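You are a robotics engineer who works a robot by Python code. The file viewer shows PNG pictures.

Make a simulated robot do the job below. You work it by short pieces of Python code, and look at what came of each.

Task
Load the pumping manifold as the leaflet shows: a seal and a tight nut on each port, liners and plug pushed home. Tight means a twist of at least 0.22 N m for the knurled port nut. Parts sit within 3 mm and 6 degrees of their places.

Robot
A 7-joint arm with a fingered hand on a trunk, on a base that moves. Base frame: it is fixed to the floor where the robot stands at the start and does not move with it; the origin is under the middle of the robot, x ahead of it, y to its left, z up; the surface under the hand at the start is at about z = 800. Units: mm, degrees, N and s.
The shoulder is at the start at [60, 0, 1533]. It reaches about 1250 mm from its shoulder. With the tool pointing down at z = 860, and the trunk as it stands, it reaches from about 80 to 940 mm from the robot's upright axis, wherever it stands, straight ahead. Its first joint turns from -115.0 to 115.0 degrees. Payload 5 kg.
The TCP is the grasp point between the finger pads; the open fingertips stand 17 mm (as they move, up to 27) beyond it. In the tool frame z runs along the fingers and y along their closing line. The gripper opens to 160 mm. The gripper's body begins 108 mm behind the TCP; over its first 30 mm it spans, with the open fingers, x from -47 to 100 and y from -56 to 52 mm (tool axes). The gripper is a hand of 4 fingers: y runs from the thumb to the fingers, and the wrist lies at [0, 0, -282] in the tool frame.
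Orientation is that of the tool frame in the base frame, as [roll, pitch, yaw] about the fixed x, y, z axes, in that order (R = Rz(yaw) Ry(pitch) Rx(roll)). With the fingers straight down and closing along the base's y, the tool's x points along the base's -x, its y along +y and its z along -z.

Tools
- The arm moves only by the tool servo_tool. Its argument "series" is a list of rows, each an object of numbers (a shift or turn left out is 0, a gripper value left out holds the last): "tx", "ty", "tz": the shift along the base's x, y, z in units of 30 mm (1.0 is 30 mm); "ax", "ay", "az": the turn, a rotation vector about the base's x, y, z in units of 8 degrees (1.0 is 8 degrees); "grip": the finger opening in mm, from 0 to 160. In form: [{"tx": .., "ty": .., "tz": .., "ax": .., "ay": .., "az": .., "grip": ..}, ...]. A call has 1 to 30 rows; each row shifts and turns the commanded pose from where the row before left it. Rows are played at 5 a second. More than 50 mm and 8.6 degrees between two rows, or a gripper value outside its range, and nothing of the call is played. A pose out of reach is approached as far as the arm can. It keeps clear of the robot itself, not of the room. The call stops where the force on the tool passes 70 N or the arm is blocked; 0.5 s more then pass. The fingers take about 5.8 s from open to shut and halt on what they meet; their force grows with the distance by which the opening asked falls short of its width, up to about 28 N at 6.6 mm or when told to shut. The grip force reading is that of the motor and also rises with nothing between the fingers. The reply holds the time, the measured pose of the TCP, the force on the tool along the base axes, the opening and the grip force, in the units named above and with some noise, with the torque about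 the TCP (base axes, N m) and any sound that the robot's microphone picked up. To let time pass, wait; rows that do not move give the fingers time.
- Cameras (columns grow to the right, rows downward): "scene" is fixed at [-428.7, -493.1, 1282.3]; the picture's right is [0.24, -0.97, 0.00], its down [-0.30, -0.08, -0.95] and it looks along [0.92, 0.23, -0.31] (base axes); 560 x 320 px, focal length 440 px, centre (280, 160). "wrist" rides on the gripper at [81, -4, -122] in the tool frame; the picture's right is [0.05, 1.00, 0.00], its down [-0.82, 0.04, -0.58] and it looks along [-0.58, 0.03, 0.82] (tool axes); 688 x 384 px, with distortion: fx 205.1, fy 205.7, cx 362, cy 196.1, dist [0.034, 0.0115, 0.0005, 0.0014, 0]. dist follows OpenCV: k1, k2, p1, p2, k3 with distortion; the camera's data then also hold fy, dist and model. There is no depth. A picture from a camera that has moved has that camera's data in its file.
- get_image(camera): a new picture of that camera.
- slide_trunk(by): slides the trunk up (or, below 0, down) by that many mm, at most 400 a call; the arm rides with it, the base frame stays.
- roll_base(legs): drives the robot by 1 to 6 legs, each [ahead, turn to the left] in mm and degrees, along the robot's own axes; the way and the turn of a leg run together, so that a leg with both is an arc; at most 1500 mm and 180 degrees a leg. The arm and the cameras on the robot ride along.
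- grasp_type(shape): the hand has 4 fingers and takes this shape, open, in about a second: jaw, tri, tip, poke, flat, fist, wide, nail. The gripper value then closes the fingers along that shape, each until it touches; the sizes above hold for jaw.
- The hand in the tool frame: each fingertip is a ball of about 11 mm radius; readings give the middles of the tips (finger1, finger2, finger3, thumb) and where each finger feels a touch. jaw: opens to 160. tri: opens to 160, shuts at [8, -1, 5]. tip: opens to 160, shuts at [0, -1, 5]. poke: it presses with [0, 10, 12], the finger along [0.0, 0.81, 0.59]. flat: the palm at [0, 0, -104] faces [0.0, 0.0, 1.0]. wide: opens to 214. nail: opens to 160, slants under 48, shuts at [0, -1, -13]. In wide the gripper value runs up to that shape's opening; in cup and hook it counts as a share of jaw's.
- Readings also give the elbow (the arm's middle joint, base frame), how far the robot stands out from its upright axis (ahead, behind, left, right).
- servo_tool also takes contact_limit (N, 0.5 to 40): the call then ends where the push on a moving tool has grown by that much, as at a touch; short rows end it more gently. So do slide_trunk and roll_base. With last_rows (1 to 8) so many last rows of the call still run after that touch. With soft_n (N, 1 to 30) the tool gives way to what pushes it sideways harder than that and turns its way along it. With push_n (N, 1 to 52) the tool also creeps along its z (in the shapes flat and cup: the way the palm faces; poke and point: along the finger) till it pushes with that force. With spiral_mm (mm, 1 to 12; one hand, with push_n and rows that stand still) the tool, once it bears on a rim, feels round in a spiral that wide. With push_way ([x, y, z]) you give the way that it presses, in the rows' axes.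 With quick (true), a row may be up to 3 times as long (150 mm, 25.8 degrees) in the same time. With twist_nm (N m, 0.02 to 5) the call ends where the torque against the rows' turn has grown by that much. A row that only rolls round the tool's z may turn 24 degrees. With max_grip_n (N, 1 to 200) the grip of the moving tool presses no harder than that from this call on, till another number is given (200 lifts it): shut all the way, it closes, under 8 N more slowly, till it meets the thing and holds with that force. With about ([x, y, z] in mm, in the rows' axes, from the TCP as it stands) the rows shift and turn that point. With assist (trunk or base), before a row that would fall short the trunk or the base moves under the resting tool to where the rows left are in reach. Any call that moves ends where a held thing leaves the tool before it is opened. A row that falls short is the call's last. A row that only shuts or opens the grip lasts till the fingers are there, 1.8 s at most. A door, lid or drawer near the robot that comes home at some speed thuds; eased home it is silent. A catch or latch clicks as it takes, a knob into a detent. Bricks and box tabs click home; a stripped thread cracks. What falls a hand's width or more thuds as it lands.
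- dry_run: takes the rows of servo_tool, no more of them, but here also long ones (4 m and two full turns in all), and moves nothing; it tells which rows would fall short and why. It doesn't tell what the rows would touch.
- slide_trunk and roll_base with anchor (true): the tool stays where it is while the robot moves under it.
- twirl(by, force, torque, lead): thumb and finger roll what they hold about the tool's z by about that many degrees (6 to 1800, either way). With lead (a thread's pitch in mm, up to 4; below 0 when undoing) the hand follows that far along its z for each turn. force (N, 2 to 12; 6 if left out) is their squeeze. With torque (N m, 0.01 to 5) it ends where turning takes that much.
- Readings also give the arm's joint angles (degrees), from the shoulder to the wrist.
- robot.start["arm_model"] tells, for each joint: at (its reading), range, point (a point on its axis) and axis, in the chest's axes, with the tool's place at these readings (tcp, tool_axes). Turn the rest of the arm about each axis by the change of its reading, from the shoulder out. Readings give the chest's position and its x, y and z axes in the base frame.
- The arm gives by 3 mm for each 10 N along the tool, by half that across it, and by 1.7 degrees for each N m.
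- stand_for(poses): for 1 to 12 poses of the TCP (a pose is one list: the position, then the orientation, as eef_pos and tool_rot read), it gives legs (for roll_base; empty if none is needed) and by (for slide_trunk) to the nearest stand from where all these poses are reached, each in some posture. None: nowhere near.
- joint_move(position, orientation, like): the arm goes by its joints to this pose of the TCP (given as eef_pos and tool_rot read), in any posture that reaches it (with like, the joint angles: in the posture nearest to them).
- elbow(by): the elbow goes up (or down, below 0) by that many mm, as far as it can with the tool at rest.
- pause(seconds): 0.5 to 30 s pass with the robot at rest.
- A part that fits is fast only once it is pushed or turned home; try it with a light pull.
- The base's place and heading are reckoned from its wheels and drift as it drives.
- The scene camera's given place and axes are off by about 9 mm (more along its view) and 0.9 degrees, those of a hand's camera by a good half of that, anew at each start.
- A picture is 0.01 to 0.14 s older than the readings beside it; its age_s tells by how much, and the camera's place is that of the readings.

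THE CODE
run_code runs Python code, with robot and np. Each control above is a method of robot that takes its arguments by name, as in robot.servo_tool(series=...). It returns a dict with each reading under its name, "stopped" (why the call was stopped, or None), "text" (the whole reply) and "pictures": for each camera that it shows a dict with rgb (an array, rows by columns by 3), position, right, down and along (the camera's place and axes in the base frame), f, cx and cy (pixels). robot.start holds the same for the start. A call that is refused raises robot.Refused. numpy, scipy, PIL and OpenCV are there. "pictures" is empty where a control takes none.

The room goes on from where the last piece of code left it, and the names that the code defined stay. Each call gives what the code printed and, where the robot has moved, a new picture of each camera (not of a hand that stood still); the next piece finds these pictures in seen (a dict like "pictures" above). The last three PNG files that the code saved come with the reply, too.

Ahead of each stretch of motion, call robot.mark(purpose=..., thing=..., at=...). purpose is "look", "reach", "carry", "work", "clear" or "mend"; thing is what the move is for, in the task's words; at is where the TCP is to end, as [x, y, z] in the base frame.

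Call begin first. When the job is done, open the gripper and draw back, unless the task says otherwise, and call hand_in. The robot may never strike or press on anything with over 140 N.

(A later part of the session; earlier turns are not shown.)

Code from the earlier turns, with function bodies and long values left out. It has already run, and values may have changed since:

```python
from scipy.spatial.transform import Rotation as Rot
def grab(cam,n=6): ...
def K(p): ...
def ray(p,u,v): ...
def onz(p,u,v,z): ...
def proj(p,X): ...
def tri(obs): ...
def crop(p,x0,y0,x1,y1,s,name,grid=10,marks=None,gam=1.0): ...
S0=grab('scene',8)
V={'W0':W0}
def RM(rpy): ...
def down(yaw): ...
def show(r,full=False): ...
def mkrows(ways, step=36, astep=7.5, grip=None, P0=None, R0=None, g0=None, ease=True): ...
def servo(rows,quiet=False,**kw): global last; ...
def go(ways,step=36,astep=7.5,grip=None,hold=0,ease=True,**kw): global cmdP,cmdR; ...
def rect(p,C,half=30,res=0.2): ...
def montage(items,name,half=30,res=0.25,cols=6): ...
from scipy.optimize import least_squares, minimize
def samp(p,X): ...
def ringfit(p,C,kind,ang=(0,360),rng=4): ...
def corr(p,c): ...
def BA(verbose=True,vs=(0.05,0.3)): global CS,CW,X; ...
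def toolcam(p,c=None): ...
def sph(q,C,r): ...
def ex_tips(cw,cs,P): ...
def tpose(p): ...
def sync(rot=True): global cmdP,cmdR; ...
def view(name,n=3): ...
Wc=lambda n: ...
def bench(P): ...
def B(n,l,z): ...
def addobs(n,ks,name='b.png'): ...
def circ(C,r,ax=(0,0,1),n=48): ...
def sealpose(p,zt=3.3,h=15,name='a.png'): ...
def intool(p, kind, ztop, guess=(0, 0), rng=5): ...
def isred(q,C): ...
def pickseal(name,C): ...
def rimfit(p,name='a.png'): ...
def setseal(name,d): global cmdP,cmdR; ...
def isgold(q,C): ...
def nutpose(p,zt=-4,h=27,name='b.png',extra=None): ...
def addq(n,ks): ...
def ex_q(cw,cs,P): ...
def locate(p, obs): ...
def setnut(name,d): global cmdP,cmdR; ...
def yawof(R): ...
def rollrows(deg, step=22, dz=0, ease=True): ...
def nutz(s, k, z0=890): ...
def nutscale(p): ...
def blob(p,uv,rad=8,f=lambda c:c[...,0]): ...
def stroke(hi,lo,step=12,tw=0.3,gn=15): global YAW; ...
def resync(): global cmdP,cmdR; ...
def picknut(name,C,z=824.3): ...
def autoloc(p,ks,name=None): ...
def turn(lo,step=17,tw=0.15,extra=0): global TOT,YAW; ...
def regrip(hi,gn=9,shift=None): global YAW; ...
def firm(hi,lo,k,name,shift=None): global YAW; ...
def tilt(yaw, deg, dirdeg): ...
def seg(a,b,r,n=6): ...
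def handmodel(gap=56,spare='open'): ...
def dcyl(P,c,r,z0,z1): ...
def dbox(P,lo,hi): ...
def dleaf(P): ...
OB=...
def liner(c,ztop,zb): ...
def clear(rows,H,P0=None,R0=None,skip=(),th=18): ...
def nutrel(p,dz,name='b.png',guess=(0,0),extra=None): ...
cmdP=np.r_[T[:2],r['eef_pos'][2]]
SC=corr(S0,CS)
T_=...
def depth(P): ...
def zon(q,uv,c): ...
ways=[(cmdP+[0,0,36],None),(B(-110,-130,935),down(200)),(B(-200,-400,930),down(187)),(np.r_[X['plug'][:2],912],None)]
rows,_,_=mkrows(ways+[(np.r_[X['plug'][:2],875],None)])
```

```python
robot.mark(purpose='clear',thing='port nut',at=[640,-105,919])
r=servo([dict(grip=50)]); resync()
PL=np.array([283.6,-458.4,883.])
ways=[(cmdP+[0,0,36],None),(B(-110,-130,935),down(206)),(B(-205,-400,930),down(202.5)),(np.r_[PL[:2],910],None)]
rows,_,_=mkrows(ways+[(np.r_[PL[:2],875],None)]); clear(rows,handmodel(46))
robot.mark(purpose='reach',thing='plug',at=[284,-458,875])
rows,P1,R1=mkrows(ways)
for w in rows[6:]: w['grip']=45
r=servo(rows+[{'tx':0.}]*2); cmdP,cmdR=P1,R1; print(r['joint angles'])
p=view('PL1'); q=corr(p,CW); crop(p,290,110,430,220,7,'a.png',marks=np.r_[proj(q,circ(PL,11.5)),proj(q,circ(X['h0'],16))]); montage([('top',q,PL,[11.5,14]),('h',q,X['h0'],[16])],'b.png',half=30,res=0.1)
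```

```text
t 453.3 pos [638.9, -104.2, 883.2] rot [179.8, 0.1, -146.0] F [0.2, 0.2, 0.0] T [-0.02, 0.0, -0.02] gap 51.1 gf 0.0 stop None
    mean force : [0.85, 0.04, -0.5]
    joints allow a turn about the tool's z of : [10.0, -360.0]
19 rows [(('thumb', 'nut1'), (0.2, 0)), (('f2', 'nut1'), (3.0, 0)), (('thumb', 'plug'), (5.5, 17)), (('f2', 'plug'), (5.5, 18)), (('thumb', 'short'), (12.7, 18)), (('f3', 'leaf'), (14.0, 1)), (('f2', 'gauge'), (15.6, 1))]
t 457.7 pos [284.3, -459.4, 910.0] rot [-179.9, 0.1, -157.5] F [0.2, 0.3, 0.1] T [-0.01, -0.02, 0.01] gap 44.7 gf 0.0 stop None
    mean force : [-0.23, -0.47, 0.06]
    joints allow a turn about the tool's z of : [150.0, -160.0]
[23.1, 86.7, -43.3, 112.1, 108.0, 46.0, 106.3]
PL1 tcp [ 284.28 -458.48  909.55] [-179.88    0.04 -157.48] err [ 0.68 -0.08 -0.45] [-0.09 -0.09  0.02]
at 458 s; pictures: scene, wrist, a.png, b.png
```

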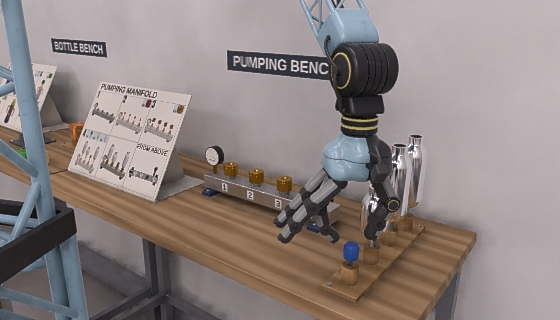

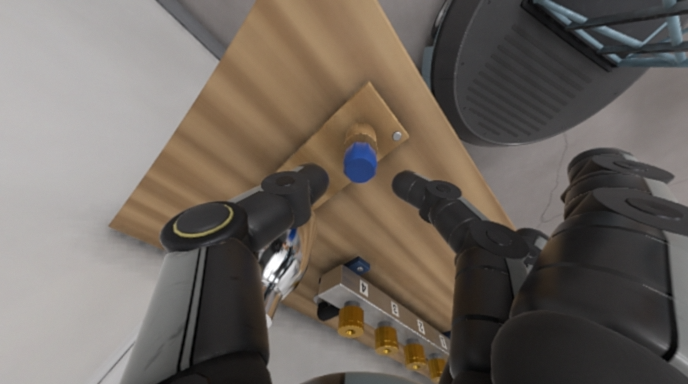

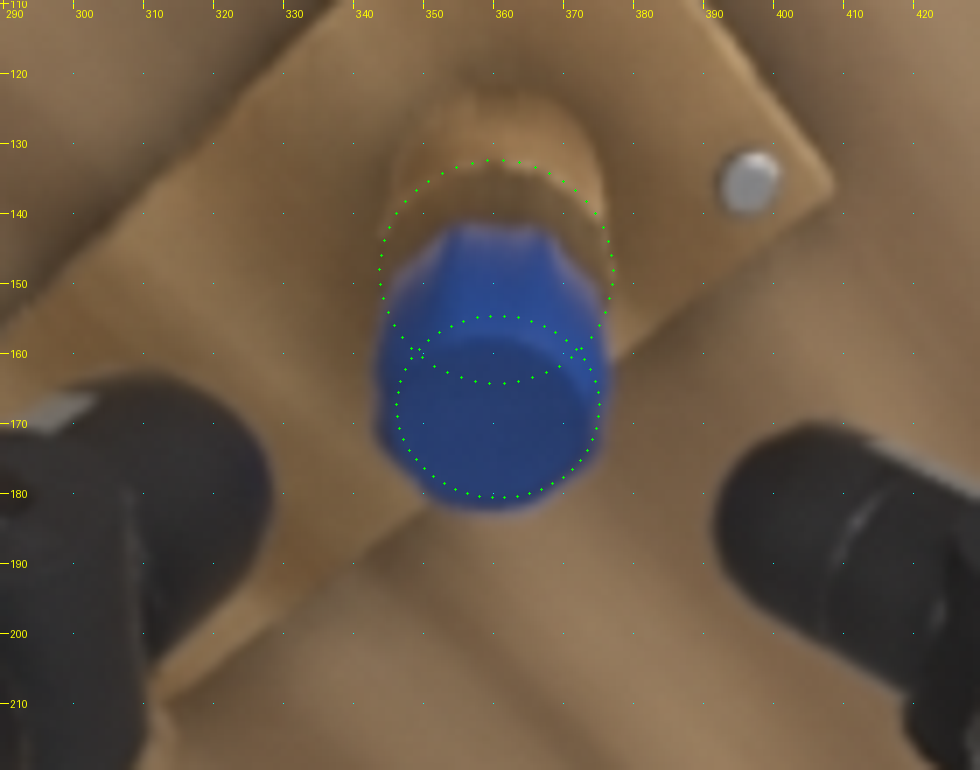

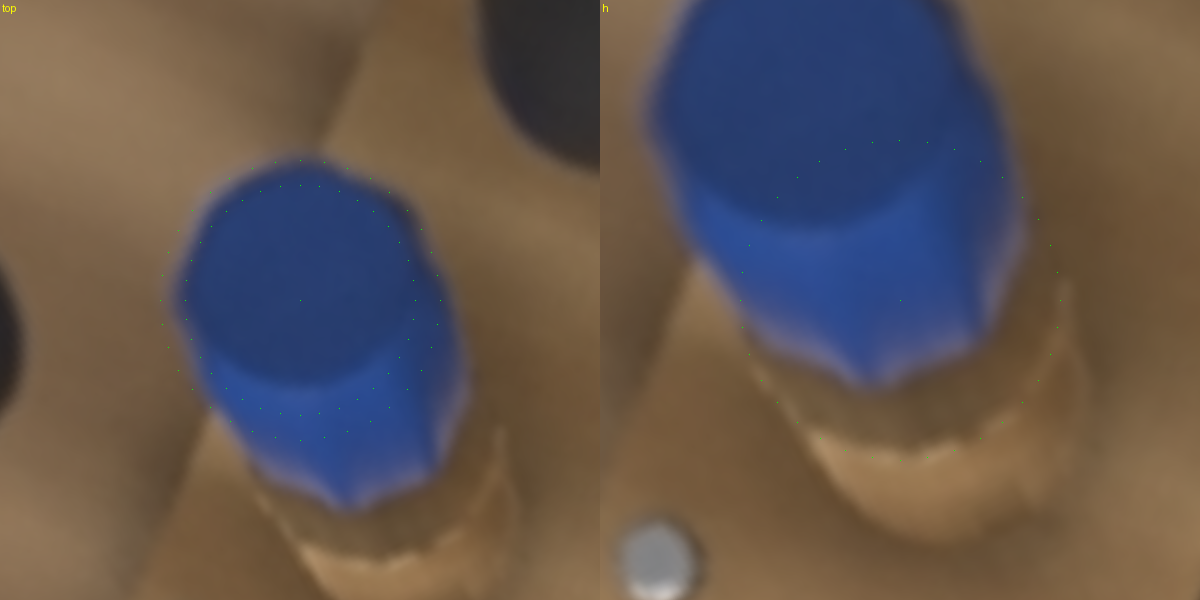

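```python
r=go([([285.1,-458.3,875],None)],step=12,grip=41,contact_limit=4)
p=view('PL2'); q=toolcam(p); crop(p,310,125,410,225,9,'a.png',marks=np.r_[proj(q,circ([0,0,-9],11.5)),proj(q,circ([0,0,22],14))])
```

```text
t 459.5 pos [284.4, -456.3, 875.5] rot [-179.9, 0.1, -157.5] F [-0.1, -0.3, -0.3] T [-0.01, -0.04, 0.0] gap 42.1 gf 0.0 stop None
    joints allow a turn about the tool's z of : [150.0, -140.0]
PL2 tcp [ 285.05 -457.39  876.02] [-179.9    -0.05 -157.45] err [-0.05  0.91  1.02] [-0.11  0.01  0.05]
at 460 s; pictures: scene, wrist, a.png
```

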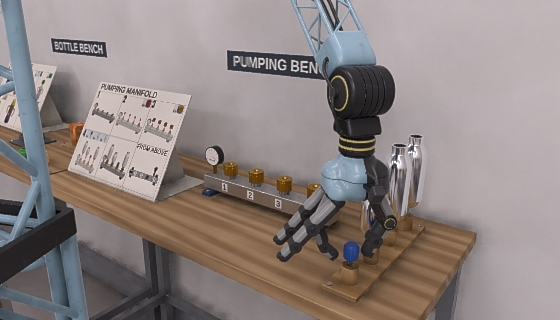

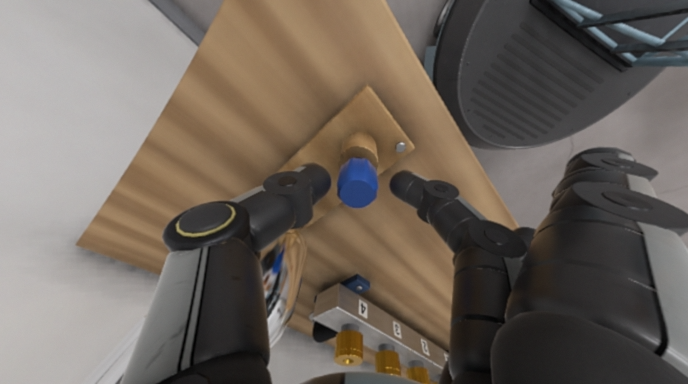

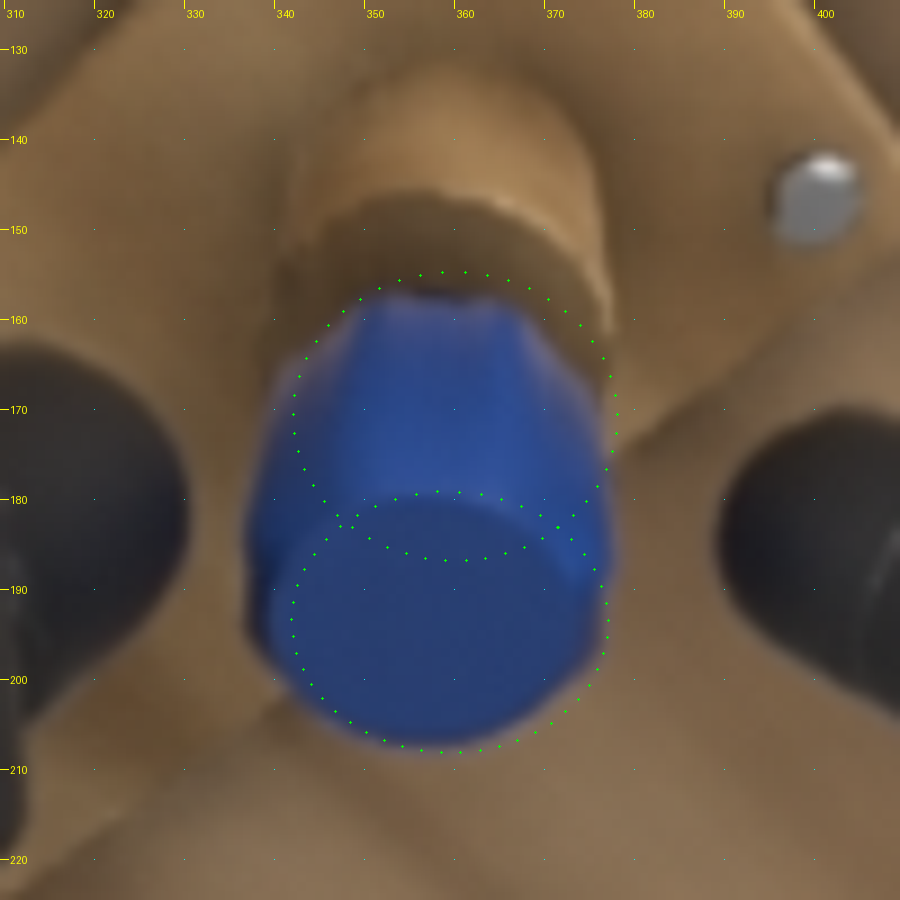

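```python
d=cmdR.apply([0,-1.0,0]); cmdP=cmdP+d
r=servo([dict(tx=float(d[0]/30),ty=float(d[1]/30),grip=18),dict(grip=18)],max_grip_n=15); print(r['fingertips'])
p=view('PL3'); crop(p,310,125,410,225,7,'c.png',marks=np.r_[proj(q,circ([0,0,-9],11.5))])
r=go([(cmdP+[0,0,55],None)],step=14,hold=2)
p=view('PL4'); crop(p,310,125,410,225,9,'a.png',marks=np.r_[proj(q,circ([0,0,-9],11.5)),proj(q,circ([0,0,60],4))])
s=grab('scene',8); V['PL4']['s']=s; Pm=(p['P']+p['eef'])/2; crop(s,325,200,380,275,13,'b.png',grid=5,marks=proj(SC,[Pm-[0,0,z] for z in range(0,71,10)]))
```

```text
t 461.2 pos [285.6, -459.0, 874.5] rot [-179.9, 0.1, -157.5] F [-0.5, -0.3, -1.1] T [-0.02, -0.02, -0.02] gap 26.3 gf 15.1 stop None
    touch : [None, [2.2, 12.5, 4.9], None, [2.0, -15.1, 3.1]]
    joints allow a turn about the tool's z of : [150.0, -140.0]
[[30.2, 109.0, -1.8], [0.0, 21.6, 5.5], [-29.7, 108.8, -1.7], [0.1, -23.5, 2.5]]
PL3 tcp [ 285.63 -459.47  874.61] [-179.91   -0.06 -157.45] err [ 0.15 -0.25 -0.39] [-0.11  0.02  0.05]
t 463.0 pos [285.6, -458.6, 930.7] rot [-179.9, 0.1, -157.5] F [-0.6, -0.3, -0.1] T [0.02, 0.02, -0.01] gap 25.9 gf 15.1 stop None
    mean force : [-0.04, 0.02, -0.34]
    touch : [None, [2.0, 12.5, 4.6], None, [1.7, -15.3, 3.1]]
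    joints allow a turn about the tool's z of : [150.0, -190.0]
PL4 tcp [ 286.32 -460.4   930.23] [-179.91   -0.05 -157.56] err [ 0.84 -1.17  0.23] [-0.1   0.01 -0.06]
at 463 s; pictures: scene, wrist, c.png, a.png, b.png
```

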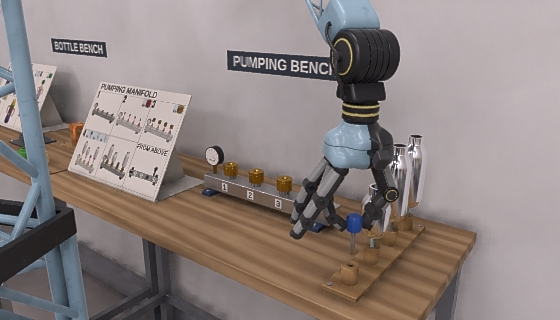

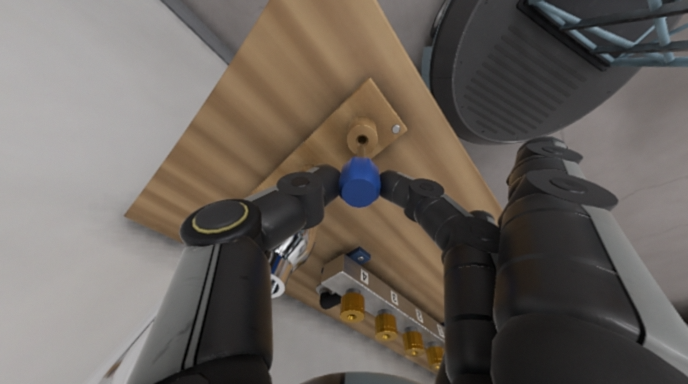

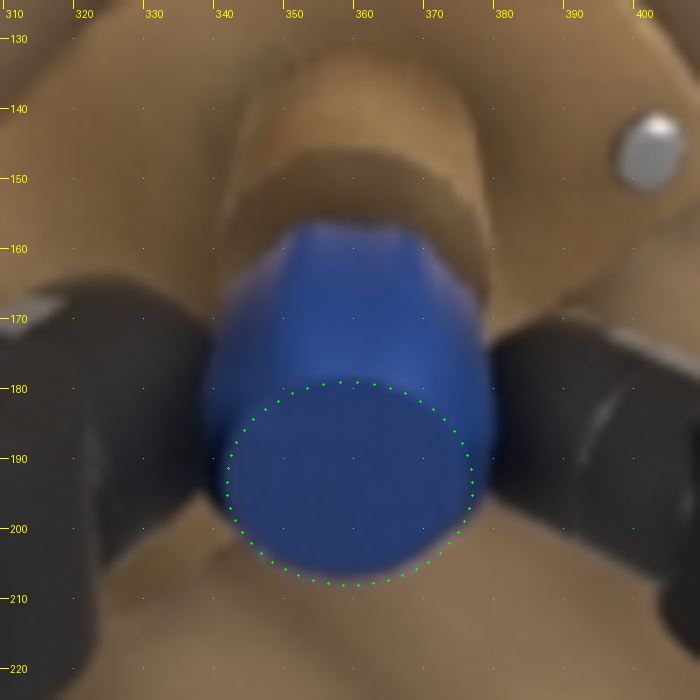

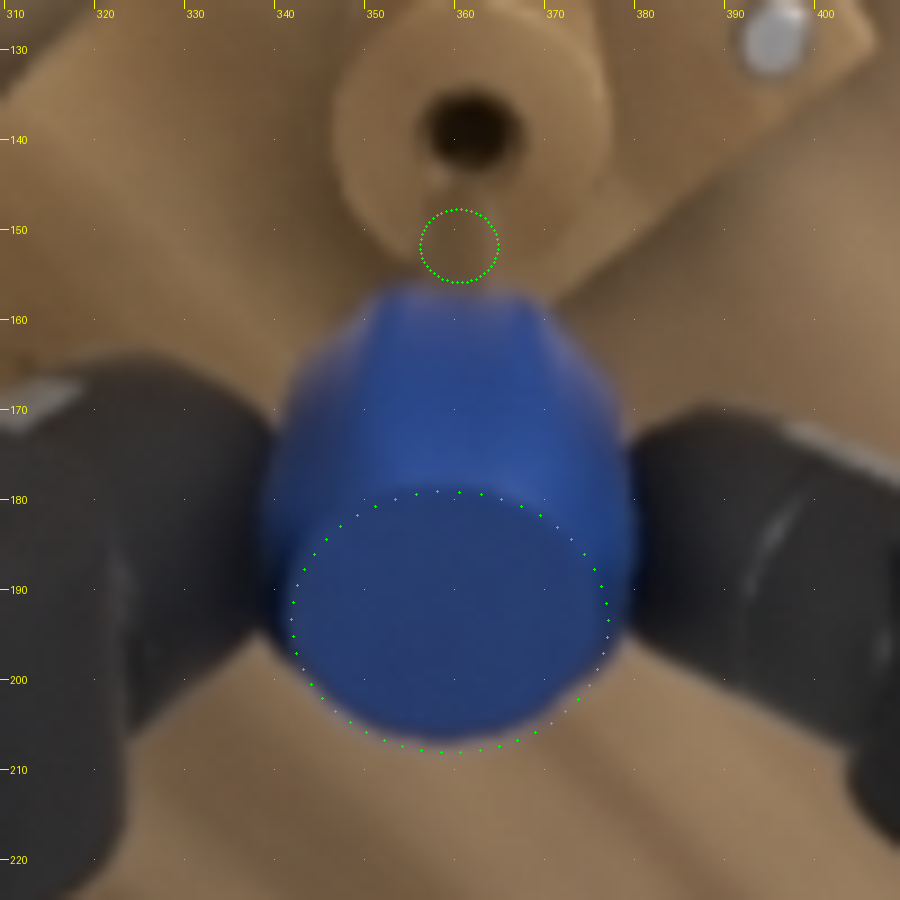

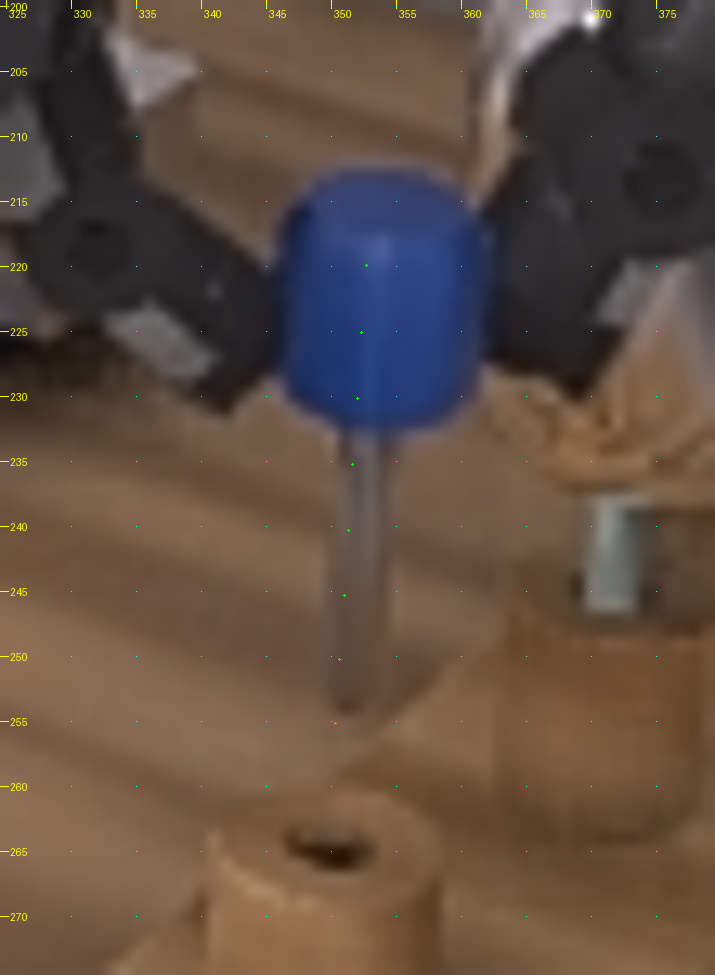

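```python
OB.pop('plug')
robot.mark(purpose='carry',thing='plug',at=[570,-271,915])
T=X['p3']-down(215).apply([0.7,0.3,0]); T[2]=961
ways=[(B(-185,-380,965),None),(B(-60,-225,978),down(215)),(T+[-3,-2,9],None),(T,None)]
rows,_,_=mkrows(ways); clear(rows,handmodel(28,'in'),th=25)
r=go(ways,step=32,hold=2)
p=view('PL5'); q=corr(p,CW); M=ringfit(q,X['m3'],'n'); print('nut in tool',p['R'].inv().apply(M-p['P']))
crop(p,325,115,395,185,13,'a.png',grid=5,marks=np.r_[proj(q,circ(M,7.7)),proj(toolcam(p),circ([0,0,65],4))])
s=grab('scene',8); Pm=(p['P']+p['eef'])/2; crop(s,260,130,310,195,14,'b.png',grid=5,marks=proj(SC,[X['m3']+[0,0,z] for z in range(0,71,10)]))
```

```text
13 rows [(('thumb', 'short'), (16.6, 1))]
t 466.3 pos [570.8, -269.3, 961.0] rot [-179.6, 0.0, -145.0] F [0.1, 0.5, -0.3] T [-0.02, 0.0, -0.05] gap 25.9 gf 15.1 stop None
    mean force : [0.37, 0.15, -0.55]
    touch : [None, [2.4, 12.5, 5.0], None, [1.4, -15.5, 3.3]]
    joints allow a turn about the tool's z of : [30.0, -360.0]
PL5 tcp [ 572.29 -270.31  959.83] [-179.74    0.03 -144.95] err [ 0.92  0.14 -1.17] [-0.19 -0.18  0.05]
nut in tool [ 2.71  0.72 72.13]
at 466 s; pictures: scene, wrist, a.png, b.png
```

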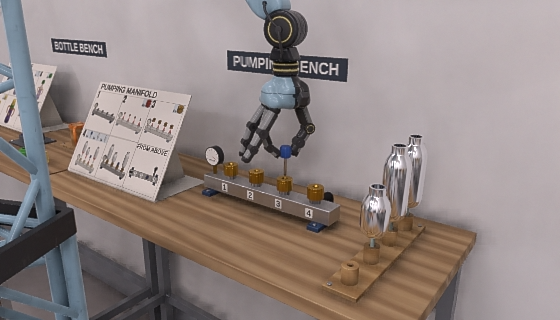

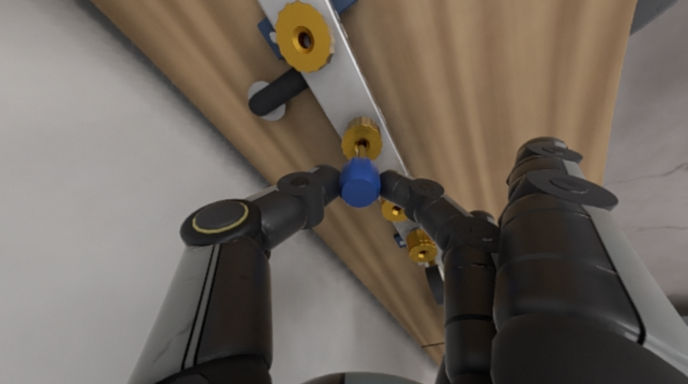

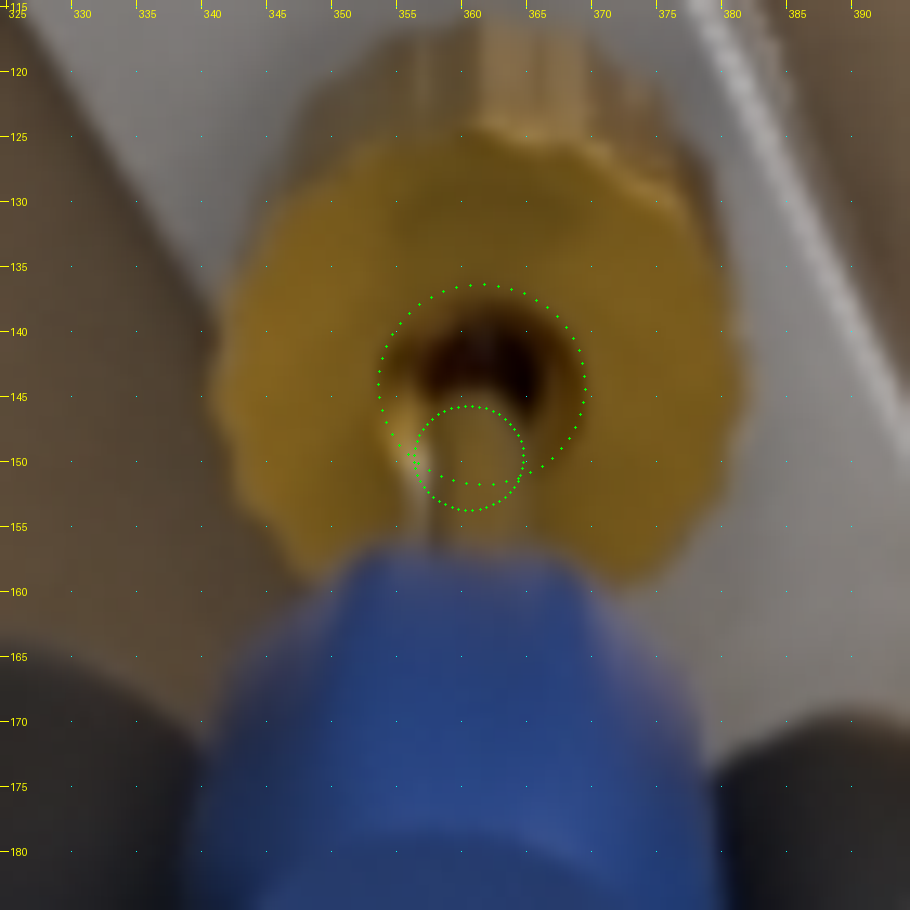

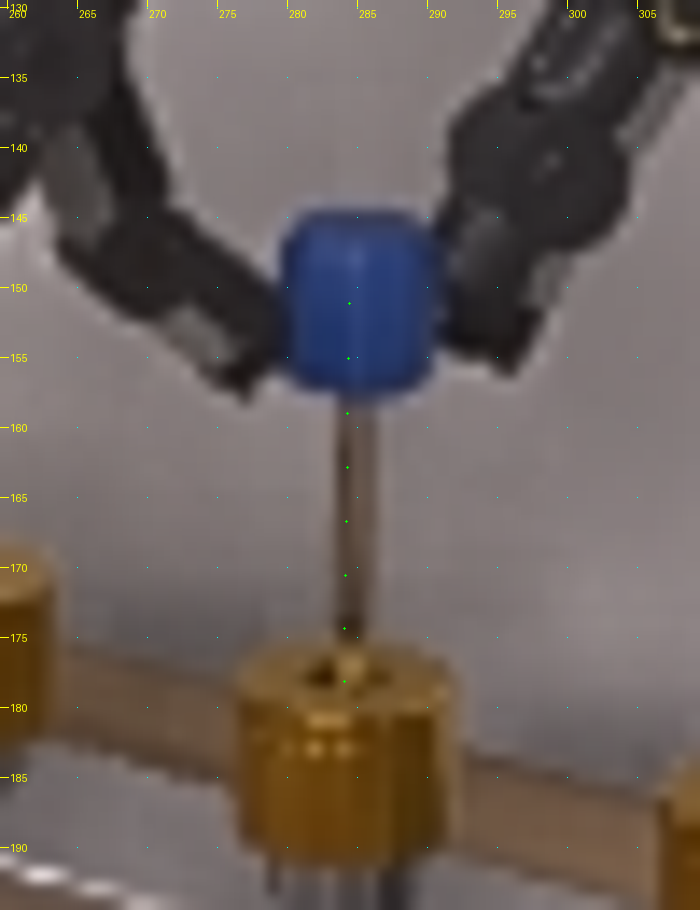

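```python
def lower(z,d=(0,0),lim=5,step=4):
    global cmdP,cmdR
    R0=cmdR; T=cmdP+np.r_[d[:2],0]; ways=[(np.r_[T[:2],z],None)]
    if np.linalg.norm(d[:2])>0: ways=[(T-[0,0,3],None)]+ways
    r=go(ways,step=step,contact_limit=lim,ease=False); cmdR=R0
    if r['stopped']: cmdP=np.r_[T[:2],r['eef_pos'][2]]
    return r
def sview(k,name='b.png',up=75,dn=15,w=28,s=12,n=6):
    S=grab('scene',n); u,v=proj(SC,X[k])[0].astype(int); crop(S,u-w,v-up,u+w,v+dn,s,name,grid=5,marks=proj(SC,[X[k]+[0,0,z] for z in range(0,int(up*2.4),10)])); return S
r=lower(912,cmdR.apply([1.2,0.5,0]),lim=5)
p=view('PL6'); crop(p,315,120,405,215,9,'a.png'); S=sview('m3',up=45)
```

```text
t 469.7 pos [571.6, -269.1, 914.2] rot [-179.8, -0.4, -144.9] F [1.8, 1.4, 0.6] T [-0.01, 0.0, 0.02] gap 25.9 gf 14.6 stop stopped in row 13: the force on the tool changed by as much as was asked; the commanded pose now lies on the row's line, as far along as the tool got
    touch : [None, [1.6, 12.2, 4.4], None, [2.3, -15.1, 2.8]]
    joints allow a turn about the tool's z of : [30.0, -310.0]
    heard : snap
    stopped in row 13 : the force on the tool changed by as much as was asked; the commanded pose now lies on the row's line, as far along as the tool got
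PL6 tcp [ 571.93 -268.89  914.29] [ 179.98   -0.36 -144.93] err [1.83 1.84 0.09] [-0.19  0.31  0.07]
at 470 s; pictures: scene, wrist, a.png, b.png
```

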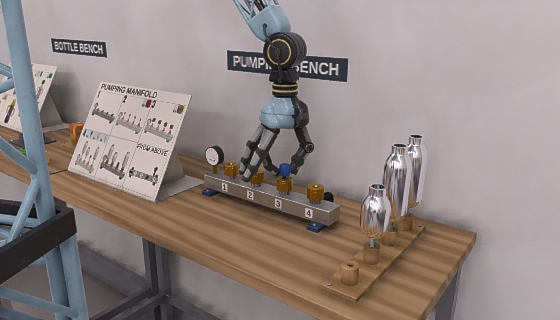

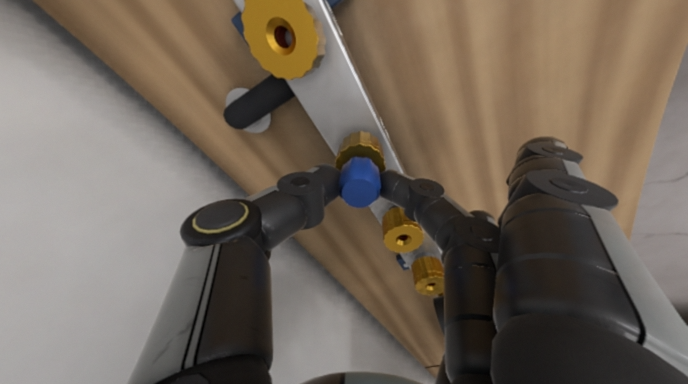

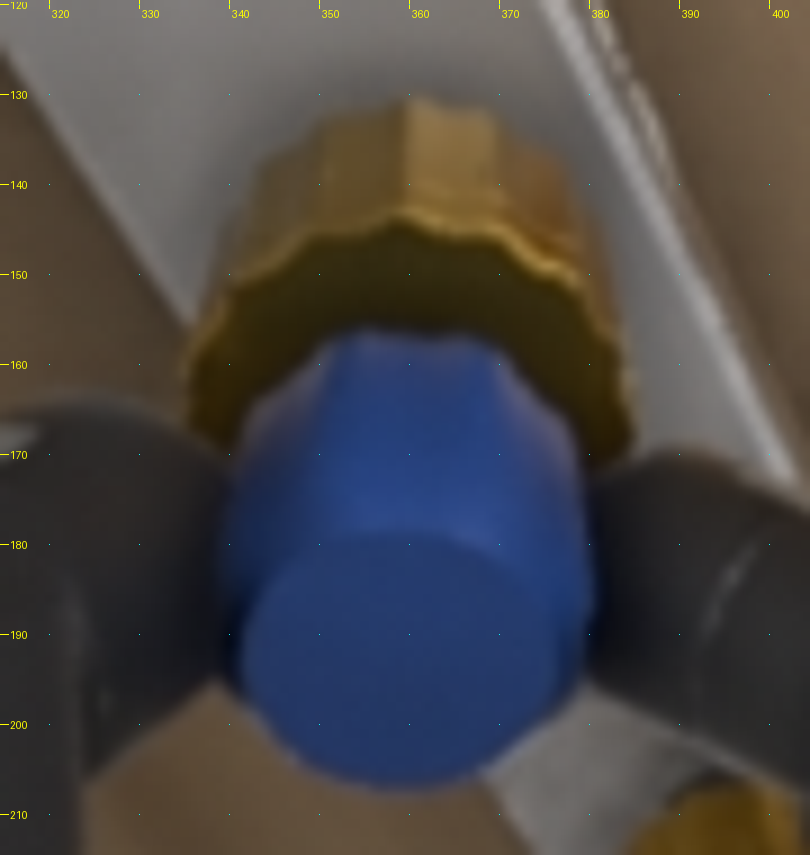

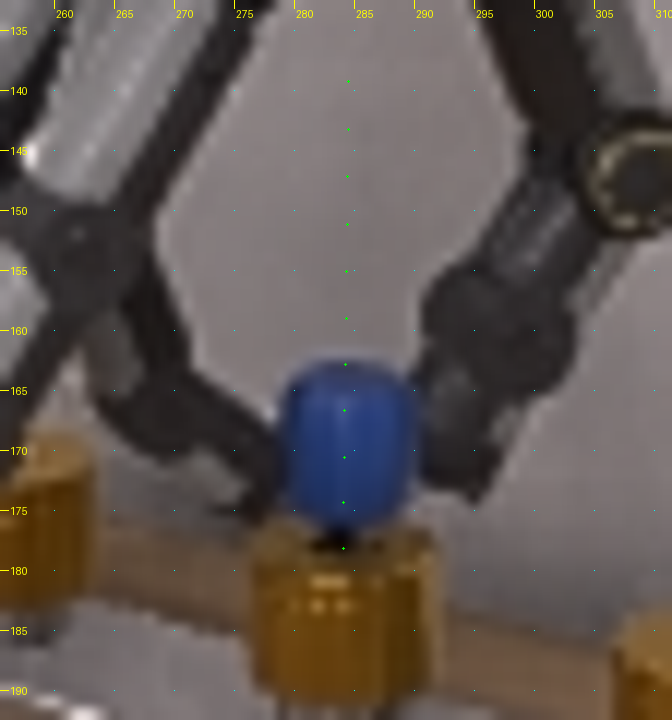

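```python
robot.mark(purpose='work',thing='plug',at=[571,-270,914])
r=servo([dict(tz=-1.8/30),dict(tz=-1.8/30),dict(tz=0.),dict(tz=0.)])
p=view('PL7'); crop(p,315,120,405,215,7,'a.png')
r=servo([dict(tz=2.6/30),dict(tz=2.6/30),dict(tz=0.),dict(tz=0.)])
p=view('PL8'); crop(p,315,120,405,215,7,'c.png'); S=sview('m3',up=45)
```

```text
t 470.5 pos [571.5, -269.2, 913.7] rot [-179.8, -0.3, -144.9] F [2.6, 1.6, 7.9] T [0.0, 0.02, 0.03] gap 25.8 gf 15.2 stop None
    mean force : [3.19, 1.35, 7.55]
    touch : [None, [2.1, 13.3, 5.1], None, [1.3, -14.3, 3.0]]
    joints allow a turn about the tool's z of : [30.0, -310.0]
PL7 tcp [ 571.94 -268.98  913.81] [-179.95   -0.34 -144.92] err [ 1.85  1.75 -0.39] [-0.24  0.25  0.08]
t 471.4 pos [571.5, -269.2, 914.6] rot [-179.9, -0.3, -144.9] F [2.9, 2.3, -4.1] T [0.0, -0.02, 0.02] gap 25.5 gf 15.8 stop None
    mean force : [2.66, 1.92, -2.84]
    touch : [None, [1.9, 12.3, 5.2], None, [1.9, -14.3, 3.1]]
    joints allow a turn about the tool's z of : [30.0, -310.0]
PL8 tcp [ 572.   -269.02  914.74] [ 179.9    -0.33 -144.93] err [1.9  1.7  0.54] [-0.11  0.33  0.07]
at 471 s; pictures: scene, wrist, a.png, c.png, b.png
```

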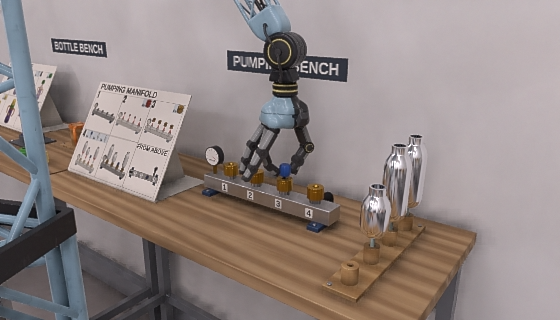

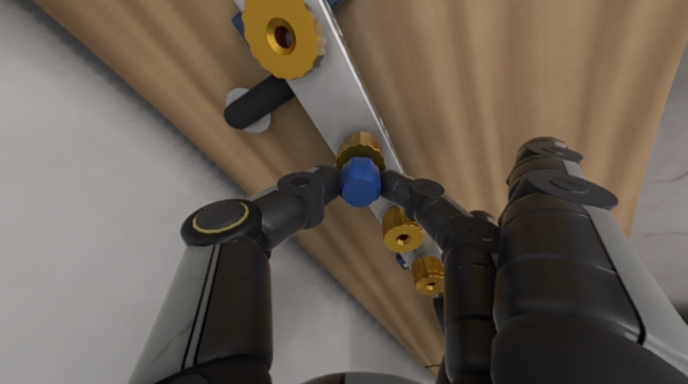

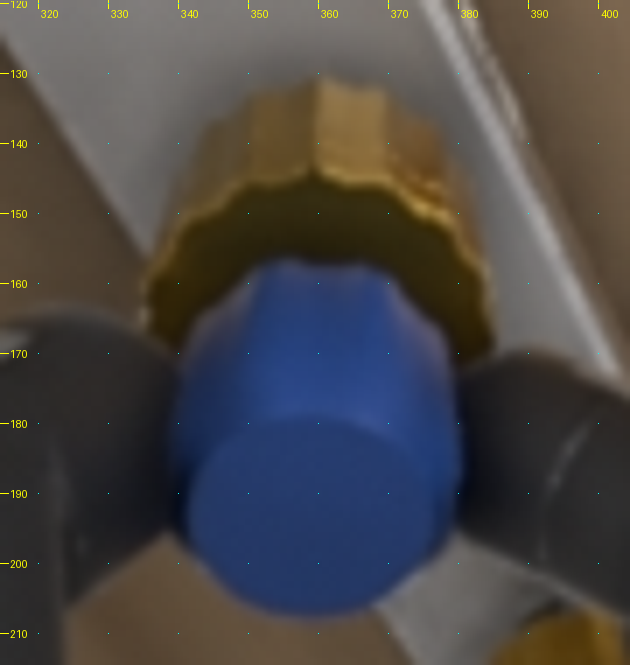

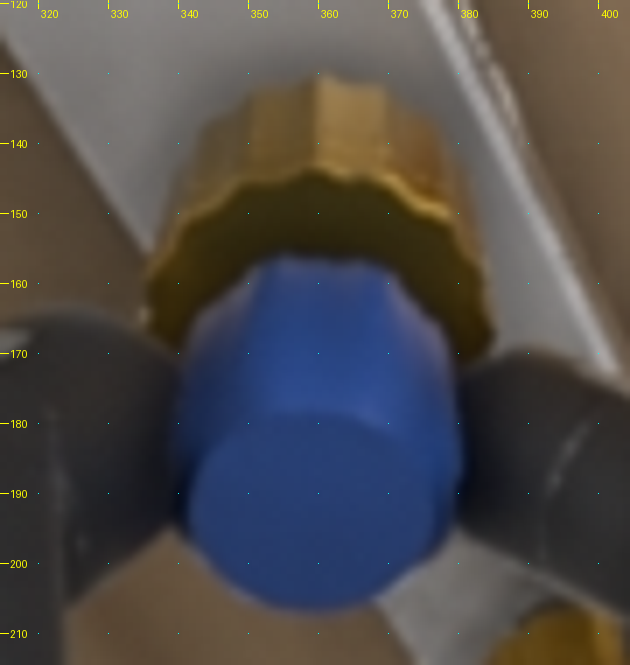

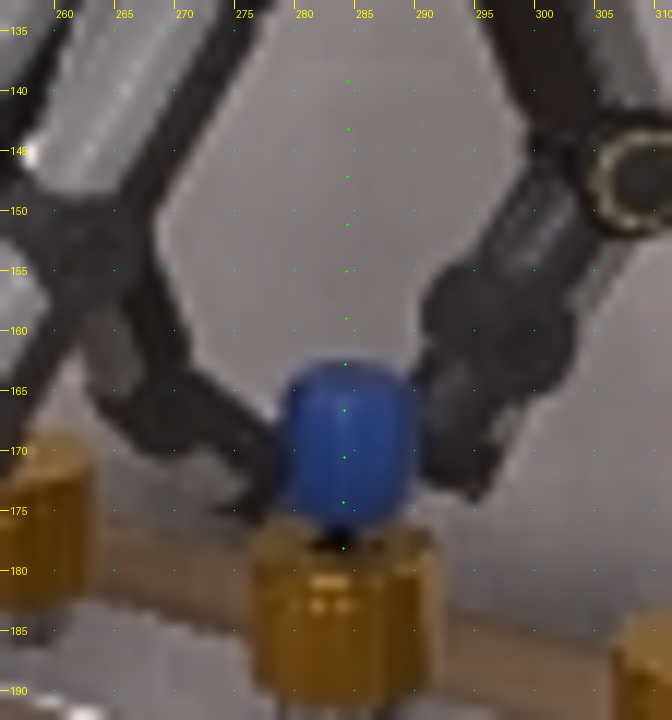

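```python
robot.mark(purpose='clear',thing='plug',at=[571,-270,955])
r=servo([dict(grip=48)]); resync()
OB['plug']=lambda P:dcyl(P,[0,-180],15,888,924)
SH=X['short'].copy()
ways=[(cmdP+[0,0,40],None),(B(-85,-300,1000),down(195)),(B(-110,-425,1012),down(185)),(np.r_[SH[:2],997],None)]
rows,_,_=mkrows(ways+[(np.r_[SH[:2],963.5],None)]); clear(rows,handmodel(48),th=25); d=robot.dry_run(series=rows); print(d['text'][:200])
if 'every row' in d['text']:
    robot.mark(purpose='reach',thing='short liner',at=[364,-496,964])
    r=go(ways,hold=2); print(r['joint angles'])
    p=view('SH1'); q=corr(p,CW); crop(p,290,90,430,220,7,'a.png',marks=np.r_[proj(q,circ(SH,16))]); montage([('top',q,SH,[12.5,16])],'b.png',half=30,res=0.1)
    S=sview('m3',name='c.png',up=35)
```

```text
t 473.5 pos [571.6, -269.3, 914.5] rot [-179.9, -0.3, -145.0] F [-0.3, 0.6, 0.2] T [0.0, 0.02, 0.04] gap 49.0 gf 0.1 stop None
    mean force : [0.16, 0.31, 0.29]
    joints allow a turn about the tool's z of : [30.0, -310.0]
14 rows [(('thumb', 'short'), (5.0, 12)), (('f2', 'short'), (6.0, 13)), (('thumb', 'plug'), (6.2, 0)), (('f2', 'plug'), (8.9, 0)), (('thumb', 'nut3'), (22.0, 0)), (('f2', 'nut3'), (23.0, 0))]
every row is in reach
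fingertips at the last pose, as now bent (base frame): [[322.0, -376.0, 979.0], [360.0, -462.0, 959.0], [382.0, -374.0, 976.0], [366.0, -533.0, 961.0]]
t 476.7 pos [360.9, -496.9, 1000.6] rot [179.9, 0.2, -174.7] F [-0.6, 0.0, 0.7] T [-0.01, -0.05, 0.04] gap 49.1 gf 0.0 stop None
    mean force : [0.37, -0.33, 0.15]
    joints allow a turn about the tool's z of : [30.0, -310.0]
[21.9, 76.5, -44.9, 108.6, 90.0, 43.6, 139.8]
SH1 tcp [ 362.21 -497.47 1000.42] [ 179.96    0.15 -174.73] err [-1.69 -1.08  3.42] [ 0.05 -0.15  0.27]
at 477 s; pictures: scene, wrist, a.png, b.png, c.png
```

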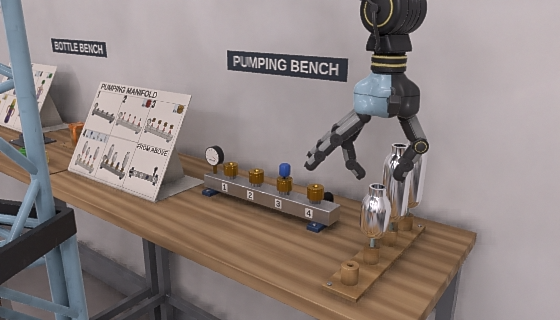

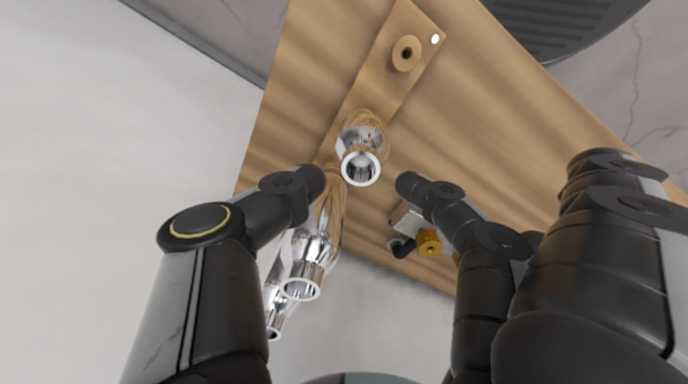

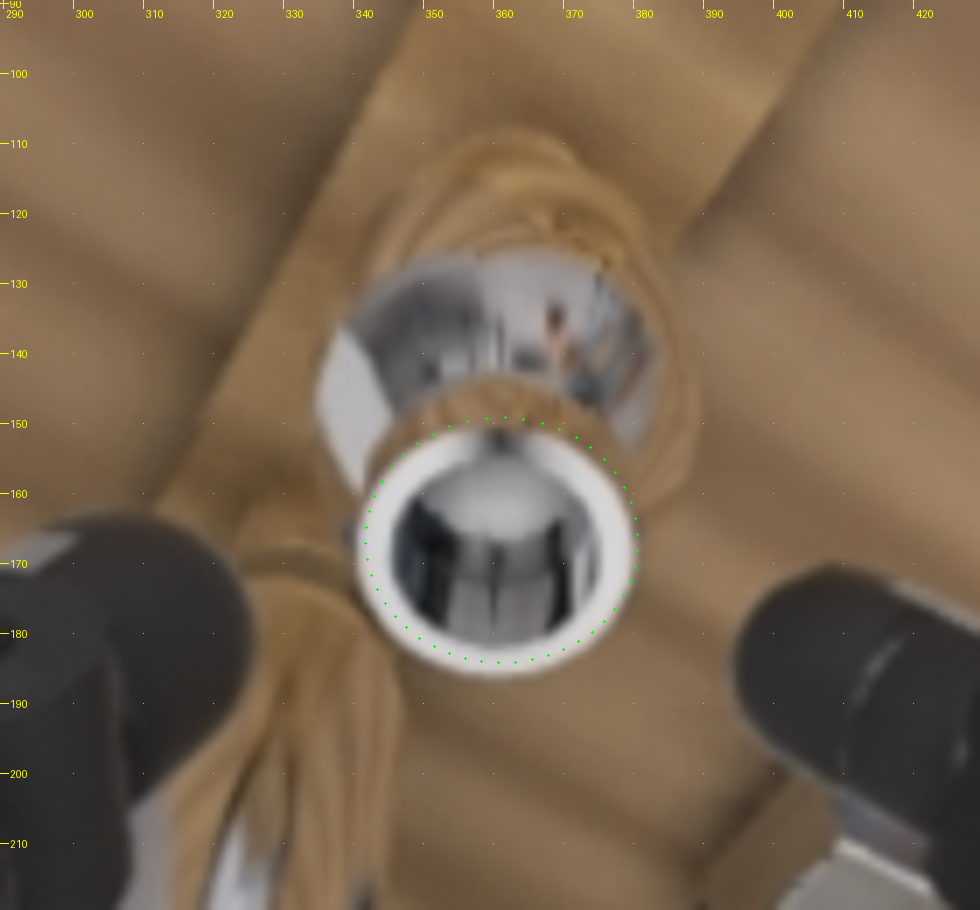

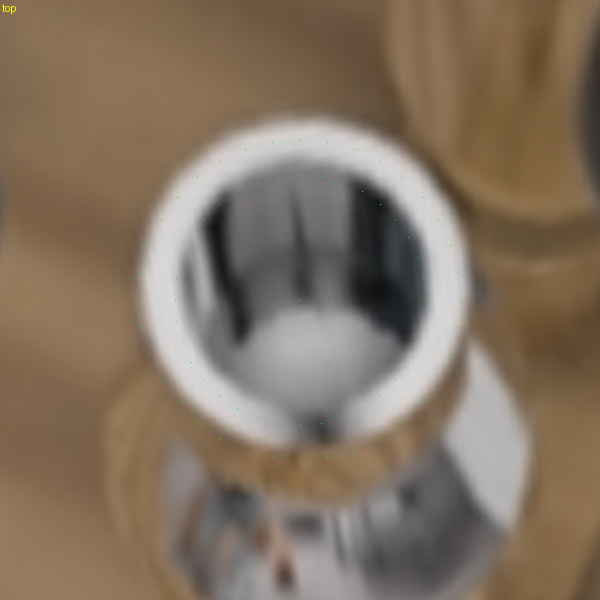

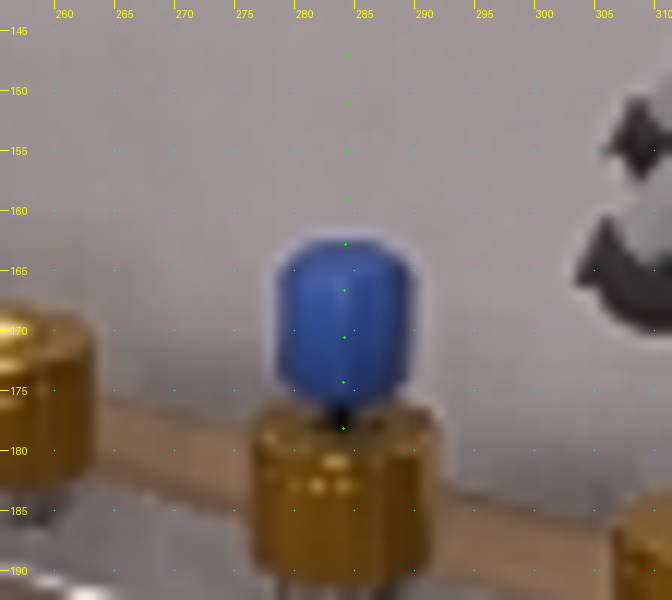

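```python
def neckfit(p,zt,name='a.png',rng=5):
    q=toolcam(p); th=np.radians(np.linspace(0,360,72,endpoint=False)); E=np.stack([np.cos(th),np.sin(th),0*th],-1)
    def sc(d):
        c=np.r_[d[:2],zt]; f=lambda r:samp(q,c+E*r)[:,2].mean(); return -(f(15.3)-f(17.2)+0.5*(f(13.3)-f(11.3)))
    g=np.arange(-rng,rng+.1,1.); b=np.array(min((sc(np.array([x,y])),x,y) for x in g for y in g)[1:])
    s=minimize(sc,b,method='Nelder-Mead',options=dict(initial_simplex=b+np.array([[0,0],[.4,0],[0,.4]]))); C=np.r_[s.x,zt]
    crop(p,305,105,415,220,8,name,marks=proj(q,circ(C,16.2))); print('neck',C,s.fun); return C
def along(top,tip,yaw):
    a=(top-tip)/np.linalg.norm(top-tip); return Rot.from_rotvec(np.cross([0,0,1],a))*down(yaw),a
def topfit(q,C0):
    th=np.radians(np.linspace(0,360,72,endpoint=False)); E=np.stack([np.cos(th),np.sin(th),0*th],-1)
    def sc(d):
        c=C0+np.r_[d[:2],0]; f=lambda r:samp(q,c+E*r)[:,2].mean(); return -(f(15.3)-f(17.2)+0.5*(f(13.3)-f(11.3)))
    g=np.arange(-5,5.1,1.); b=np.array(min((sc(np.array([x,y])),x,y) for x in g for y in g)[1:])
    s=minimize(sc,b,method='Nelder-Mead',options=dict(initial_simplex=b+np.array([[0,0],[.4,0],[0,.4]]))); return C0+np.r_[s.x,0]
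print('h0',onz(Wc('SH1'),*blob(V['SH1'],(406,53),7,lambda c:-c[...,0]),842),onz(Wc('PL4'),361.9,139,842))
cmdP=np.array([361.9,-497.6,999.3])
topS=np.array([364.8,-496.9,969]); tipS=np.array([368.5,-493.8,808.])
Rg,a=along(topS,tipS,185); G=topS-a*5.5
r=go([(G+a*18,Rg),(G,None)],step=10,contact_limit=3,hold=1)
p=view('SH2'); C=neckfit(p,(p['P'][2]+p['eef'][2])/2-969); S=sview('h1',up=85,dn=10,w=32,s=10)
```

```text
h0 [ 283.5 -459.9  842. ] [ 283.94 -460.45  842.  ]
t 478.8 pos [365.0, -494.8, 962.3] rot [179.2, 1.8, -175.1] F [-0.3, 0.2, 1.1] T [-0.01, 0.0, -0.04] gap 49.1 gf 0.0 stop None
    joints allow a turn about the tool's z of : [30.0, -310.0]
SH2 tcp [ 365.3  -496.37  963.14] [ 179.2     1.71 -175.02] err [ 0.37  0.42 -0.36] [-0.16 -0.32 -0.01]
neck [-0.16 -0.06 -6.28] -145.00649825765638
at 479 s; pictures: scene, wrist, a.png, b.png
```

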